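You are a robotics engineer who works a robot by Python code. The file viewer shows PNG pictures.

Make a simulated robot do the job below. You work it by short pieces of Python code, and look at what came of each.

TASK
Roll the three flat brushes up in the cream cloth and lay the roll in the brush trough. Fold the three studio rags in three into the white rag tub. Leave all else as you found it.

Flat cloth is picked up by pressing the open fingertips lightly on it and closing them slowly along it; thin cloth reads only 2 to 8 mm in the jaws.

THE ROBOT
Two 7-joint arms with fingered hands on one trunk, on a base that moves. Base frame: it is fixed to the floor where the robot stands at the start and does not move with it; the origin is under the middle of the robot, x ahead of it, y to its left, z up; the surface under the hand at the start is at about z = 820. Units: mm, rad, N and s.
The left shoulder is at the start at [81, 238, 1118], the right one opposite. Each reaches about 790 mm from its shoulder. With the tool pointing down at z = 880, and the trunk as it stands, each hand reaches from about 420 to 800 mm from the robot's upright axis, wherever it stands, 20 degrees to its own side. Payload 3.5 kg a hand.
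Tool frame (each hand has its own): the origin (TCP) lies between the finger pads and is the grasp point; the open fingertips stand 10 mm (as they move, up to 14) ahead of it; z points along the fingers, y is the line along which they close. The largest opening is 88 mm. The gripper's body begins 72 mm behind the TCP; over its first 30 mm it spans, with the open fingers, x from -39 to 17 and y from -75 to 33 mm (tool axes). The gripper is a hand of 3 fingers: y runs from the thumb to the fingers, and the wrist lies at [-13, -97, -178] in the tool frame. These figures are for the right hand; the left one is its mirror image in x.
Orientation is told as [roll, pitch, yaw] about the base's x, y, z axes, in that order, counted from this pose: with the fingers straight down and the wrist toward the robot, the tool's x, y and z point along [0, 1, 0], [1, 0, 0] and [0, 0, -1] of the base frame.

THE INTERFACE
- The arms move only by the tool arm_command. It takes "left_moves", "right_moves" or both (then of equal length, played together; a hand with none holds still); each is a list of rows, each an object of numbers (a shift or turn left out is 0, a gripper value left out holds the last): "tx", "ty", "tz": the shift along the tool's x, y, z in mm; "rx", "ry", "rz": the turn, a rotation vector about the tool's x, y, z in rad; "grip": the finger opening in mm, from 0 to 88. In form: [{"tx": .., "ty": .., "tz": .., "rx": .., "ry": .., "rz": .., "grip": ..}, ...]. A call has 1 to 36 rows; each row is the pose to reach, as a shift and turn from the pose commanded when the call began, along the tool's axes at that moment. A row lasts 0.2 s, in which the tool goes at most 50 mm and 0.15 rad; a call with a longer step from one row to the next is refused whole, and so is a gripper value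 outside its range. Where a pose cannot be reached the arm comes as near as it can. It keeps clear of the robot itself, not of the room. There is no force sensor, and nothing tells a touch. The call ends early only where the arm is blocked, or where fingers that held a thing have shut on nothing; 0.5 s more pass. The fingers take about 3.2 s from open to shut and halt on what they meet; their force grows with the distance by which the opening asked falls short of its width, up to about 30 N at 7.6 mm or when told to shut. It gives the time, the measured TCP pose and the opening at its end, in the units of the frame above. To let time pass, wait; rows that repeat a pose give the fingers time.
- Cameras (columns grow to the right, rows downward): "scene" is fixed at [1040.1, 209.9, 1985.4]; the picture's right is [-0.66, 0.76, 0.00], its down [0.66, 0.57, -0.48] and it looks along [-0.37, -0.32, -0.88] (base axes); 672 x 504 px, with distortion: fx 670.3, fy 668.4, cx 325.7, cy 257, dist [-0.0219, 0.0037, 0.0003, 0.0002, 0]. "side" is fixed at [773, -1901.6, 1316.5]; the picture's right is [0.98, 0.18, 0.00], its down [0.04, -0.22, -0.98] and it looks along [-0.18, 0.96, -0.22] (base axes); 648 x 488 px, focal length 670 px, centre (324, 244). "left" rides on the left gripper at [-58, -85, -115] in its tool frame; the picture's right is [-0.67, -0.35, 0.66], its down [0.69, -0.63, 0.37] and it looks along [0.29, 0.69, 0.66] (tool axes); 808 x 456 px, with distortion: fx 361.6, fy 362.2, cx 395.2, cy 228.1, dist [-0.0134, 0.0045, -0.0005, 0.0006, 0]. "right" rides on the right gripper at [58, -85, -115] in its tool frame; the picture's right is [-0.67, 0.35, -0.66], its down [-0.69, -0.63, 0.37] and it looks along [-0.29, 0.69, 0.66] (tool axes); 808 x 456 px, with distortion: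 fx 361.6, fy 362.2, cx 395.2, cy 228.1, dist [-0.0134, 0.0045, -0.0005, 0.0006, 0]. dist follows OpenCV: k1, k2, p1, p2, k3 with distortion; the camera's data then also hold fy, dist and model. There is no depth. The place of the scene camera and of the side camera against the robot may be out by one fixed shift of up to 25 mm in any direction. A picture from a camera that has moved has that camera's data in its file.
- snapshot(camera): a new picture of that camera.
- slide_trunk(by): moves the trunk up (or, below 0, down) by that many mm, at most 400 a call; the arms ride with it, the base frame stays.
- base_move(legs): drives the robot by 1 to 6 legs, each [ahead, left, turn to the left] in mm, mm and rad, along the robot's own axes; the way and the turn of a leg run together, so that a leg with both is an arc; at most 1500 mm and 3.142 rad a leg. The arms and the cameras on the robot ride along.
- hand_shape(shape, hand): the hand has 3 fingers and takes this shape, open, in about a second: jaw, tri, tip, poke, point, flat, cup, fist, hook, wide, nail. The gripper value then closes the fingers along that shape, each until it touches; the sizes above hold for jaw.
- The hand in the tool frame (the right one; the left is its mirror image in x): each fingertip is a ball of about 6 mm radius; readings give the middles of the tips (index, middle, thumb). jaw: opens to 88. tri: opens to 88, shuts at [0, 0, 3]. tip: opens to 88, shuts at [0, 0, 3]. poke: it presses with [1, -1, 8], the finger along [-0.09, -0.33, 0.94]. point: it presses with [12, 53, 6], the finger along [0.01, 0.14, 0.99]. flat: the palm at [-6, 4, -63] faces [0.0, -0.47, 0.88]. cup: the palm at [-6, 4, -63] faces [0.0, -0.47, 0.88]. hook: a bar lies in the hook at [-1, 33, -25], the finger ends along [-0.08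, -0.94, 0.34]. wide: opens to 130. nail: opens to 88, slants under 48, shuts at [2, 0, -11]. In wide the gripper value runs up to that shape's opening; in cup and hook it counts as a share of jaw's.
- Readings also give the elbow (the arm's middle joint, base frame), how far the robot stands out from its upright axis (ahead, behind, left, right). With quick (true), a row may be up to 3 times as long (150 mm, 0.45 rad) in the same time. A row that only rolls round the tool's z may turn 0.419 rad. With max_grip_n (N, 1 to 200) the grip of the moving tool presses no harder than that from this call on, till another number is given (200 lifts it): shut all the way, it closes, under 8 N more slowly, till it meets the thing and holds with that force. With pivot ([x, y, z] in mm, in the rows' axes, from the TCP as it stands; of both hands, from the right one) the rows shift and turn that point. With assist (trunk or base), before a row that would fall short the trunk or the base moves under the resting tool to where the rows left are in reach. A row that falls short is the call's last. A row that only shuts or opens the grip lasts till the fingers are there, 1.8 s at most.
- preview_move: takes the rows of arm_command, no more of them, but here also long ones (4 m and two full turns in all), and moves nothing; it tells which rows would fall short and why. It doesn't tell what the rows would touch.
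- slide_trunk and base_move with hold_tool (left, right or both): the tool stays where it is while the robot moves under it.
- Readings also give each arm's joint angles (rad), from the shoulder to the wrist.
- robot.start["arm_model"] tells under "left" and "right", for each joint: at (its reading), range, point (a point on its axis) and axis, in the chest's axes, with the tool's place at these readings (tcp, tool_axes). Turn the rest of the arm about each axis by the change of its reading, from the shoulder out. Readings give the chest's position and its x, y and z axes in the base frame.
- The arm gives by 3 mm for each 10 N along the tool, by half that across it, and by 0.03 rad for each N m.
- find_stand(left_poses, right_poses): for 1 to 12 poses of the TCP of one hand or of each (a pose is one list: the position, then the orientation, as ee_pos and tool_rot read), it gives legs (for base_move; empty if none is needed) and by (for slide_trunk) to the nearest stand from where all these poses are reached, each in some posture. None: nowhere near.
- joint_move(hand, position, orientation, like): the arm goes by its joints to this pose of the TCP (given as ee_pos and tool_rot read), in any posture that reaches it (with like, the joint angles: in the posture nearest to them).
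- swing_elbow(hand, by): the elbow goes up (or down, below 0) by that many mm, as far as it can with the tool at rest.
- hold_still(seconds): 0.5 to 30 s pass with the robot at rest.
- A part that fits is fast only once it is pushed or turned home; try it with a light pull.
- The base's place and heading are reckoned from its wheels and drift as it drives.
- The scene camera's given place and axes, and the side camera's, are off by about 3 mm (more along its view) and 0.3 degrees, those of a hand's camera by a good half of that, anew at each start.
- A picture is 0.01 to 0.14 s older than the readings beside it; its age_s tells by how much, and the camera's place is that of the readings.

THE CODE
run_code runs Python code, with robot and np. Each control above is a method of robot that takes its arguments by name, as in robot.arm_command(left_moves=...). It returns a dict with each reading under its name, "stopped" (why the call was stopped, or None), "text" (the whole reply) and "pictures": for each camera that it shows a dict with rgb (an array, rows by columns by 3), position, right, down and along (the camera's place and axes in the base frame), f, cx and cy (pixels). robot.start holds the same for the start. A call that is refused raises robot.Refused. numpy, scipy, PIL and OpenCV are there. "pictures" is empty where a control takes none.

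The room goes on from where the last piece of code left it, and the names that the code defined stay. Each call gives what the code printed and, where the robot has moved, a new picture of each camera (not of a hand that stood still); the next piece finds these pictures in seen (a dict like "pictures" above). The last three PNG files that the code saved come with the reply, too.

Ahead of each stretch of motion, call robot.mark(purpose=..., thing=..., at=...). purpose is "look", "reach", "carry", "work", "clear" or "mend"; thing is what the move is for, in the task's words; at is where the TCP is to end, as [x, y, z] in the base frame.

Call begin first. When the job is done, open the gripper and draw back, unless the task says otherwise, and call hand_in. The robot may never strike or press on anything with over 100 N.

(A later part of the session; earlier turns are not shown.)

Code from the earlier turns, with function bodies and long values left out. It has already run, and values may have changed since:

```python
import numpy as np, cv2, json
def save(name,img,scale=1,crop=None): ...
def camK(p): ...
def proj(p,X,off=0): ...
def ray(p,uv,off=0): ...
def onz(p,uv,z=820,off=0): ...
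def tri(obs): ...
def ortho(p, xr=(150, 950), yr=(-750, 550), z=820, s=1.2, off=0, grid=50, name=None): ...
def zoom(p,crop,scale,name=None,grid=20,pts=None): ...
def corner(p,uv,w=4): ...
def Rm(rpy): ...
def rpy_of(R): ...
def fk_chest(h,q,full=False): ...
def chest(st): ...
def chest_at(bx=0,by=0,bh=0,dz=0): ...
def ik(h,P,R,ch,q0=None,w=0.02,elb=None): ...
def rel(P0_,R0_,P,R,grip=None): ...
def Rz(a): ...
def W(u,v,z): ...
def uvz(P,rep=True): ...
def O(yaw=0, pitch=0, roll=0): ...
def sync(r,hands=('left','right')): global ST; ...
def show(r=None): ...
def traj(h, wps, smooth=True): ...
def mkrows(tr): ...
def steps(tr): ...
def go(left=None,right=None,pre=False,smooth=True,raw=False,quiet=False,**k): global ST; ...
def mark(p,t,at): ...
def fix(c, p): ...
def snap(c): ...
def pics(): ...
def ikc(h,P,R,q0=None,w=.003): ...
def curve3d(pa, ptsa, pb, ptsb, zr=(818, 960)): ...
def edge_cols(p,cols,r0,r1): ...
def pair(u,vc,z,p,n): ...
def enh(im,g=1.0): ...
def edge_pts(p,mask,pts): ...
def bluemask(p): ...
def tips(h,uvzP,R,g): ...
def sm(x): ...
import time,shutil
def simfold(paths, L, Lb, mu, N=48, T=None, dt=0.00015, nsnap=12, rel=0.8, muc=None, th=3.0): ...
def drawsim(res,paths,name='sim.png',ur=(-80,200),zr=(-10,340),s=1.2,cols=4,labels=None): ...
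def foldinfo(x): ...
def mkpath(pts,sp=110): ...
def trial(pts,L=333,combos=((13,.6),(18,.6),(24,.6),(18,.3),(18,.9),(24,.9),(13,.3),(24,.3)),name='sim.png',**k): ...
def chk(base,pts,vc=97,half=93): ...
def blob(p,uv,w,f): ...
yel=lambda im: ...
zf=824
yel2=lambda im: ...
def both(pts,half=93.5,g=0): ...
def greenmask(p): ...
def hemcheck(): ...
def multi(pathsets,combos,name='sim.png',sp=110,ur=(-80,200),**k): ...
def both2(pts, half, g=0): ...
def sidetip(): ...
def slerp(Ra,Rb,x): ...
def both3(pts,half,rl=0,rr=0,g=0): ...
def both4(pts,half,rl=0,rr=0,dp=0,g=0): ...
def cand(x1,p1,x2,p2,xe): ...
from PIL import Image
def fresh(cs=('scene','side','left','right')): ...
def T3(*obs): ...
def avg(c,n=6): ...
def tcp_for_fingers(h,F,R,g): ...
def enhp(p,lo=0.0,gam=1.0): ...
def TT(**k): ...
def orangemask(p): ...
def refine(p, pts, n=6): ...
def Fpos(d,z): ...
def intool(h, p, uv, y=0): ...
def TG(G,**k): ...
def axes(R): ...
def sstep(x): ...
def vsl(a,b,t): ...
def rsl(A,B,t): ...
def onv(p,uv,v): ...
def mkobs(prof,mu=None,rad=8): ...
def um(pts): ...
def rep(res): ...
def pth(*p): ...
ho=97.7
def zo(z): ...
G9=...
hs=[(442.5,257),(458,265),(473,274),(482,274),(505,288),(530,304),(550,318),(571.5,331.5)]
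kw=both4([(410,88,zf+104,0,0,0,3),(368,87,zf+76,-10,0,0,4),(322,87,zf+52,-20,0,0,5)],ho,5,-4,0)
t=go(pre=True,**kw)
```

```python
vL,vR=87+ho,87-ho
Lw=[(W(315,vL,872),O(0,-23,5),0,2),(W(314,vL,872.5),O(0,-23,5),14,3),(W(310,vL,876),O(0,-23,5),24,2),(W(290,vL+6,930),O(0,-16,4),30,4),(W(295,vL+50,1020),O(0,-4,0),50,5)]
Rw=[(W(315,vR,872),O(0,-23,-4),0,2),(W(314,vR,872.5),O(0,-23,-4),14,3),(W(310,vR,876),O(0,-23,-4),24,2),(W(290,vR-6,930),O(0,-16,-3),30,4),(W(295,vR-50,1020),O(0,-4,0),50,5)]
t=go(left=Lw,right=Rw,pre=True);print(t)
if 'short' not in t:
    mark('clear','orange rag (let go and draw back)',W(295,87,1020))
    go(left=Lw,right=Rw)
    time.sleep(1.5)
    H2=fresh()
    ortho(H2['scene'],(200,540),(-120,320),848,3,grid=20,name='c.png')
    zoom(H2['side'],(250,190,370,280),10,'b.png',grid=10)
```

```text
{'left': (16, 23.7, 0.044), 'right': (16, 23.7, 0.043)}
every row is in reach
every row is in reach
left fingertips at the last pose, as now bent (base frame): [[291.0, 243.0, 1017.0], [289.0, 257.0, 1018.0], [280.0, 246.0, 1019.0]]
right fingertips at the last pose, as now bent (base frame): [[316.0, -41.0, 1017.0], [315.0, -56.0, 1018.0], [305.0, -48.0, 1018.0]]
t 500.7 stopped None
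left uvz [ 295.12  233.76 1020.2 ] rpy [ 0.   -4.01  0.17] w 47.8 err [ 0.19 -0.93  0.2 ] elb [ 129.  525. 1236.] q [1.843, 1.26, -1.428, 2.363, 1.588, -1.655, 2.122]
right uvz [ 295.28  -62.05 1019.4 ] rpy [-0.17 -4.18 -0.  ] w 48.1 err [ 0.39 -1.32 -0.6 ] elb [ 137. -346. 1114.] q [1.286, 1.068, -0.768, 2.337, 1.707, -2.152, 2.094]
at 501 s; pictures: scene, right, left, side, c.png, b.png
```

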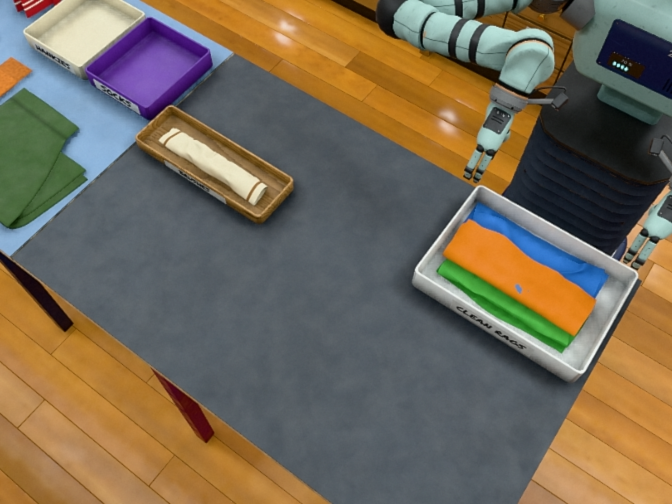

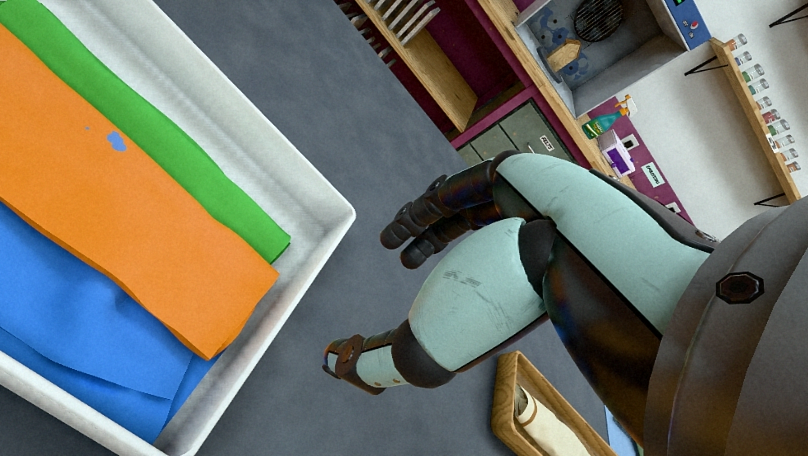

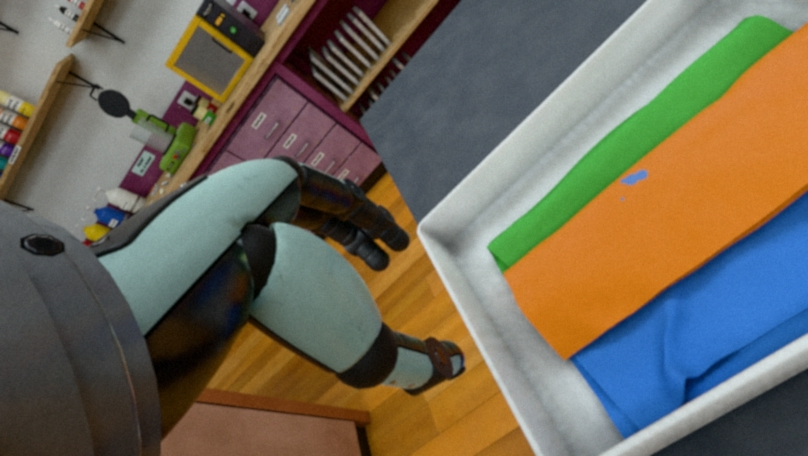

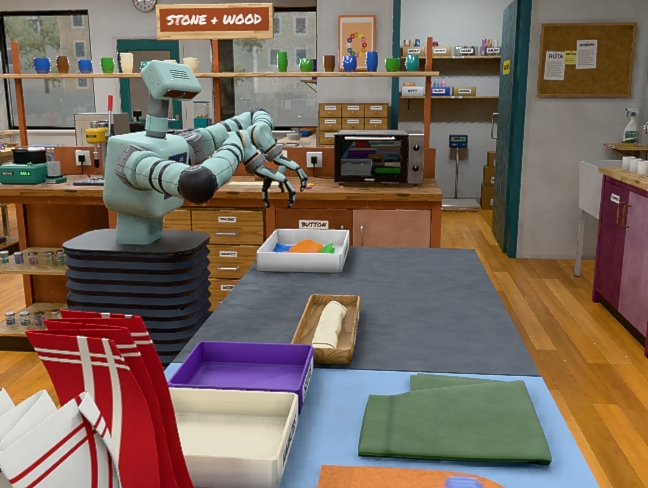

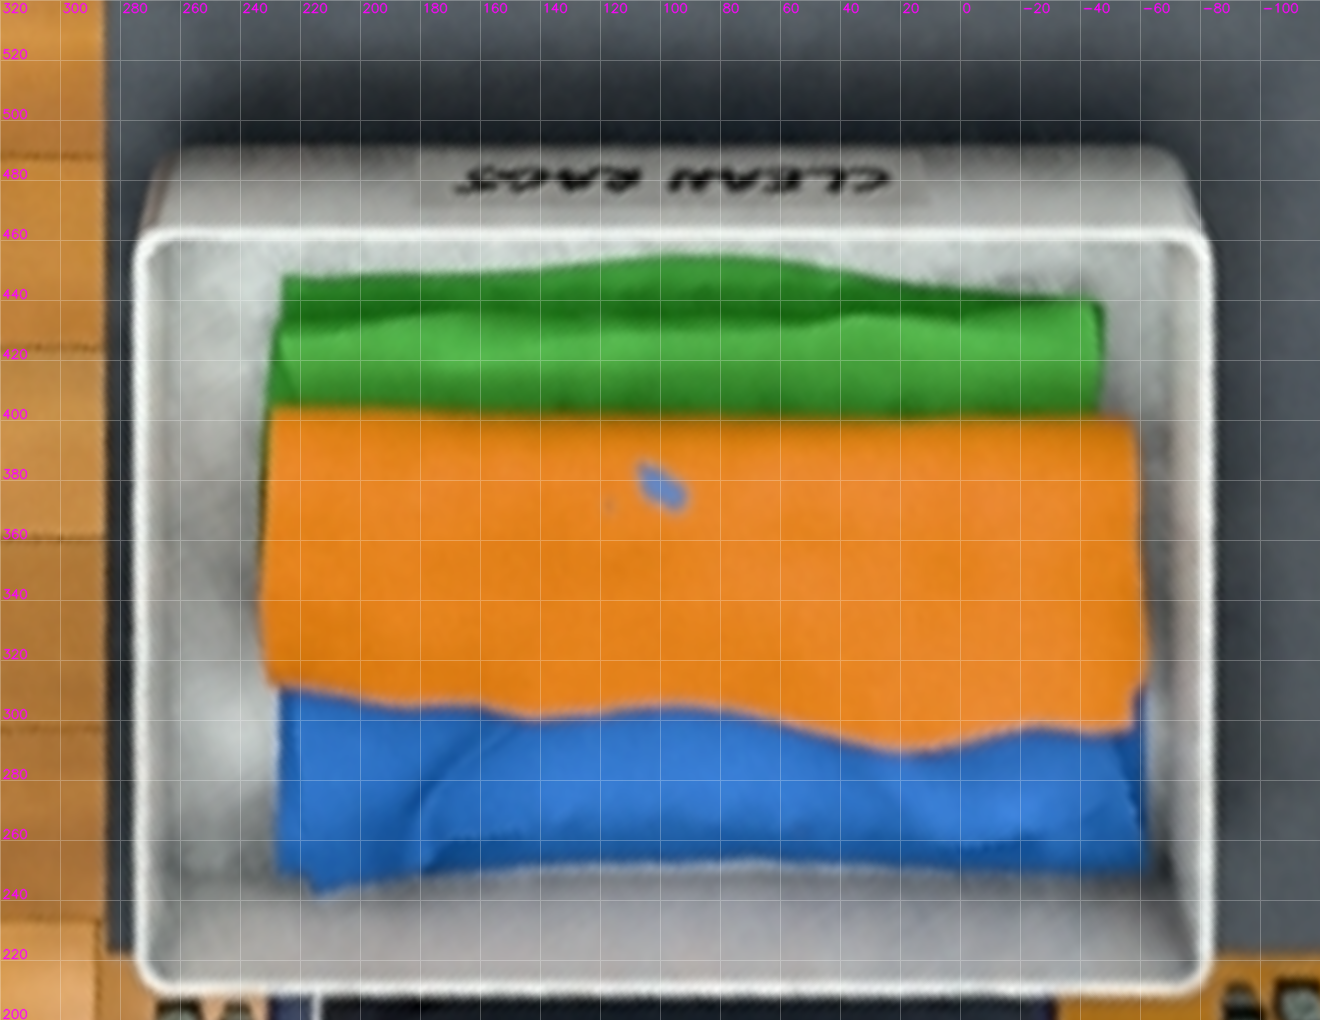

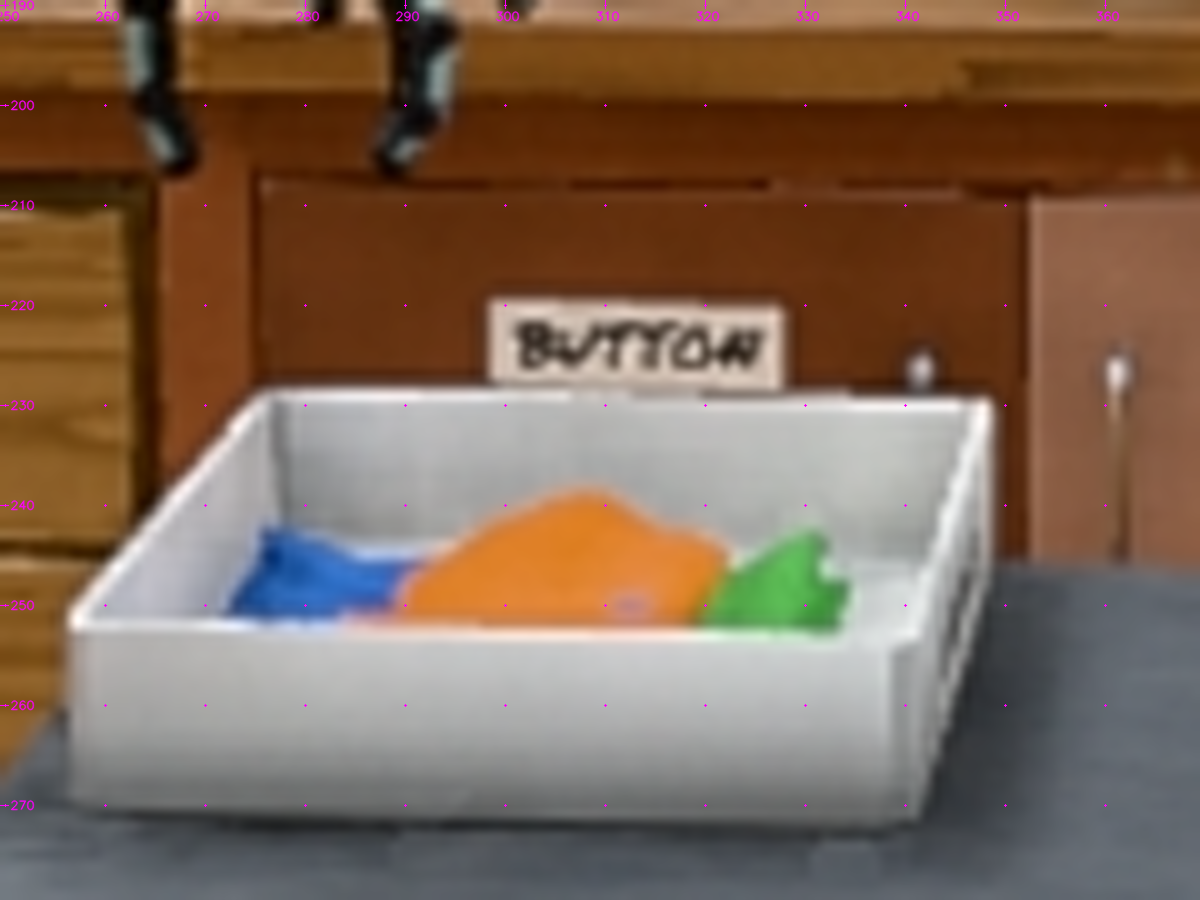

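```python
time.sleep(3.0)
H3={c:avg(c,4) for c in ('scene','side','right','left')}
s0=robot.start['pictures']
a=np.hstack([s0['scene']['rgb'],H3['scene']['rgb']]);b=np.hstack([s0['side']['rgb'],H3['side']['rgb']])
b=np.pad(b,((0,0),(0,a.shape[1]-b.shape[1]),(0,0)))
Image.fromarray(np.vstack([a,b])).save('a.png')
d=np.abs(H3['scene']['rgb'].astype(int)-H2['scene']['rgb'].astype(int)).max(2)
print('tub change px>40:',(d[190:380,410:640]>40).sum())
zoom(H3['scene'],(125,95,305,230),7,'b.png',grid=50)
zoom(H3['right'],(0,60,320,400),3.6,'c.png',grid=100)
```

```text
tub change px>40: 0
at 501 s; pictures: a.png, b.png, c.png
```

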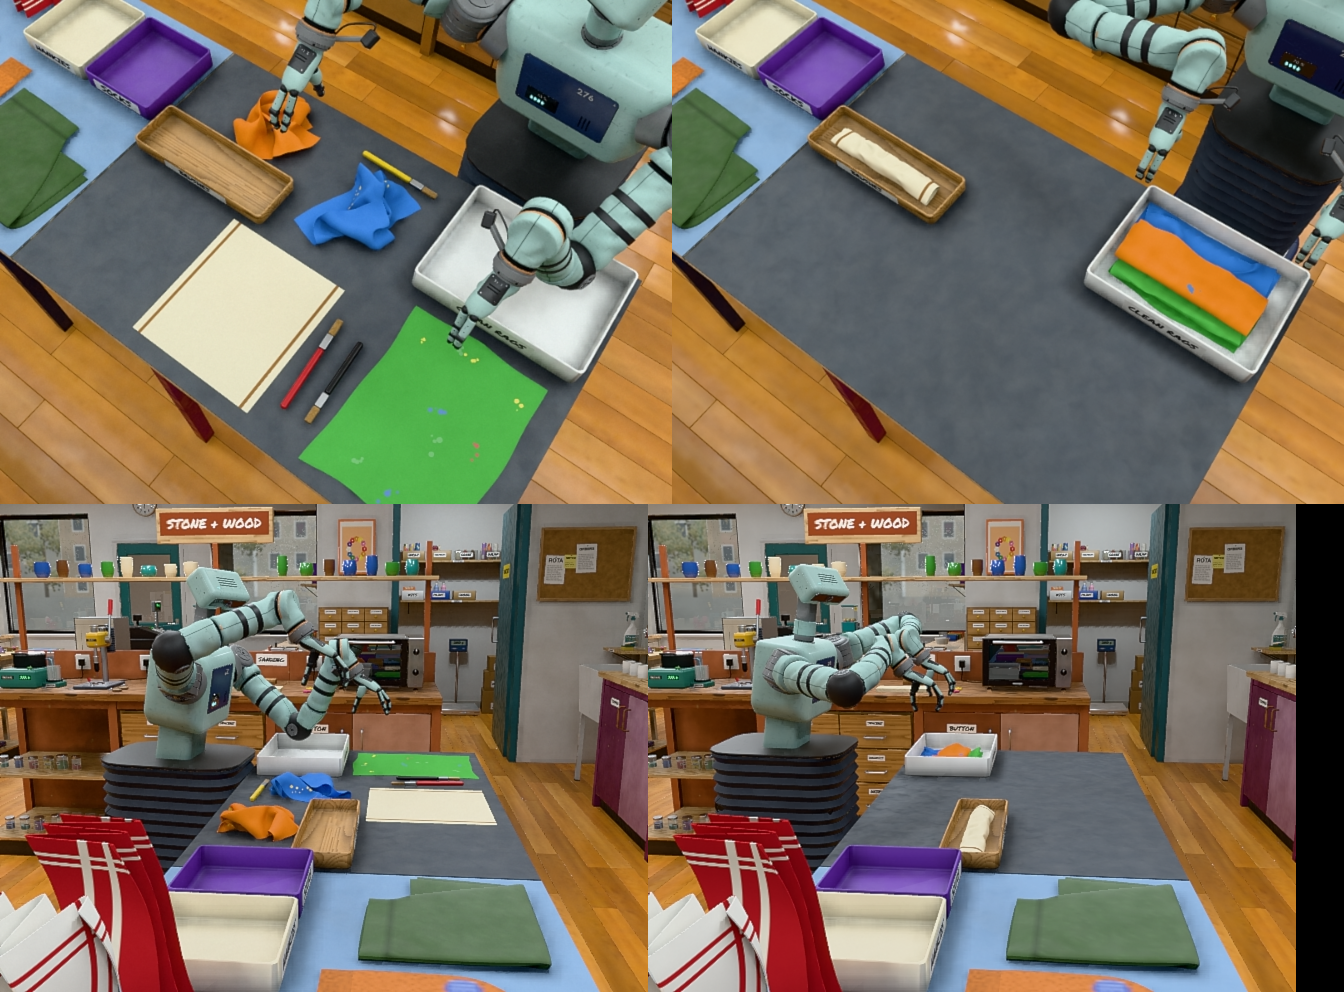

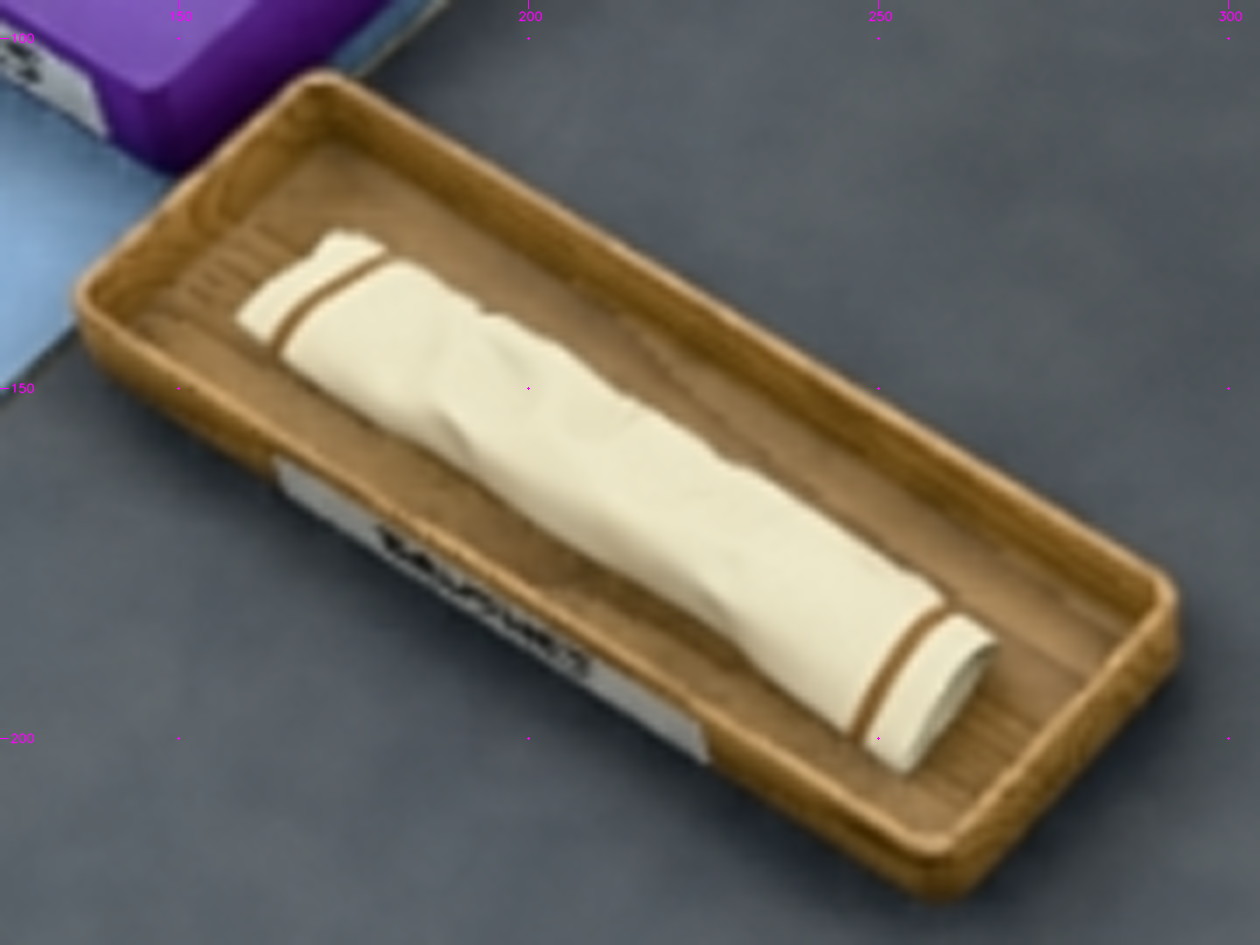

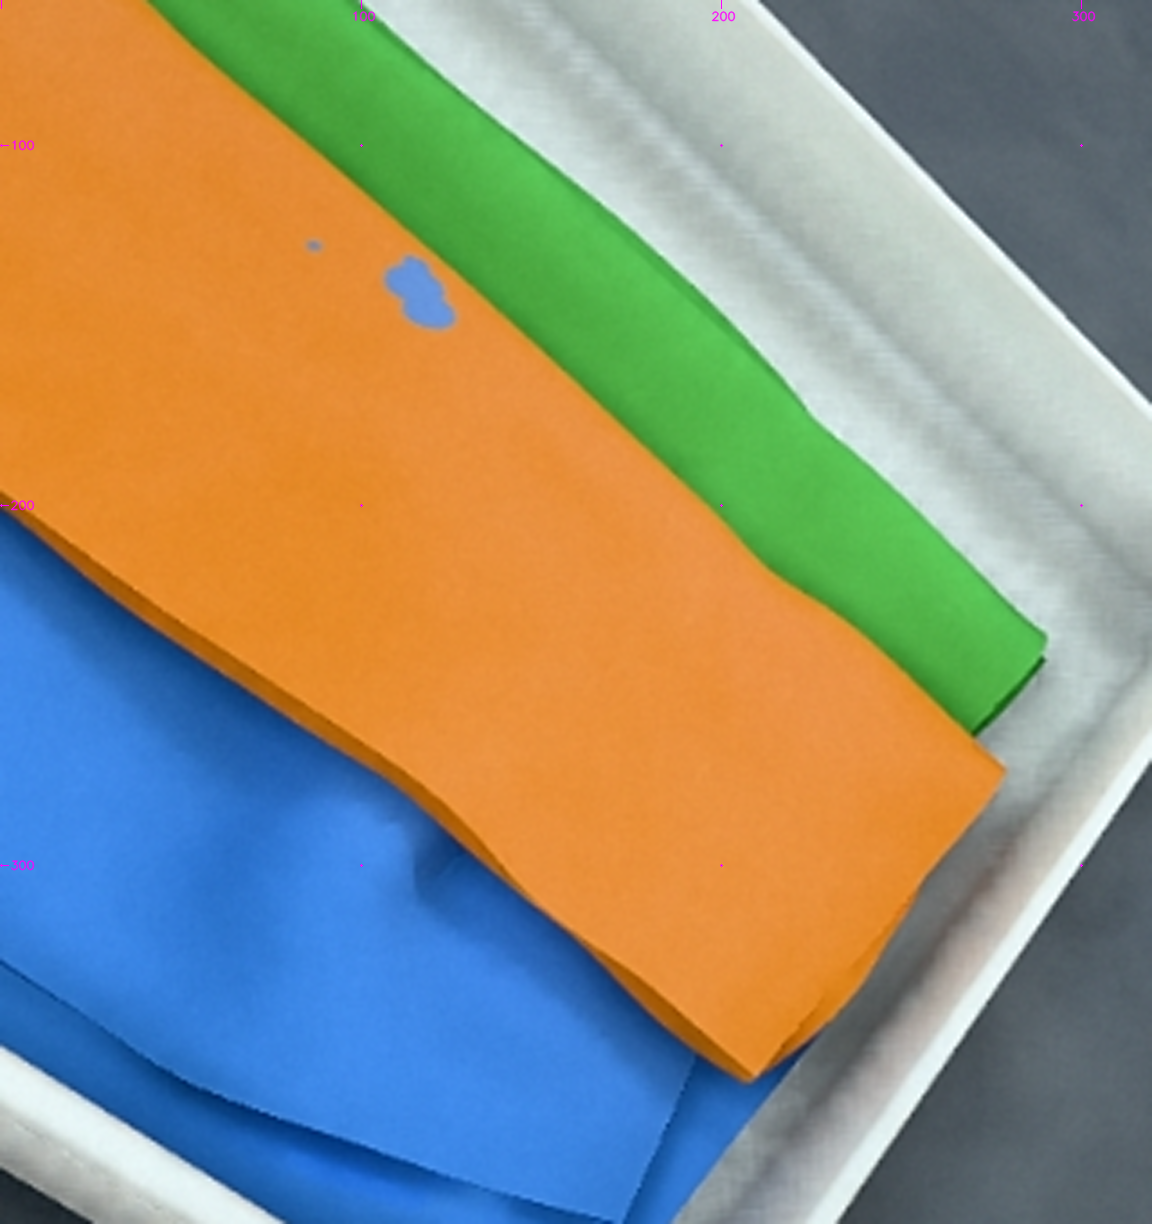

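Request:
hand_in()

```text
Handed in.
```

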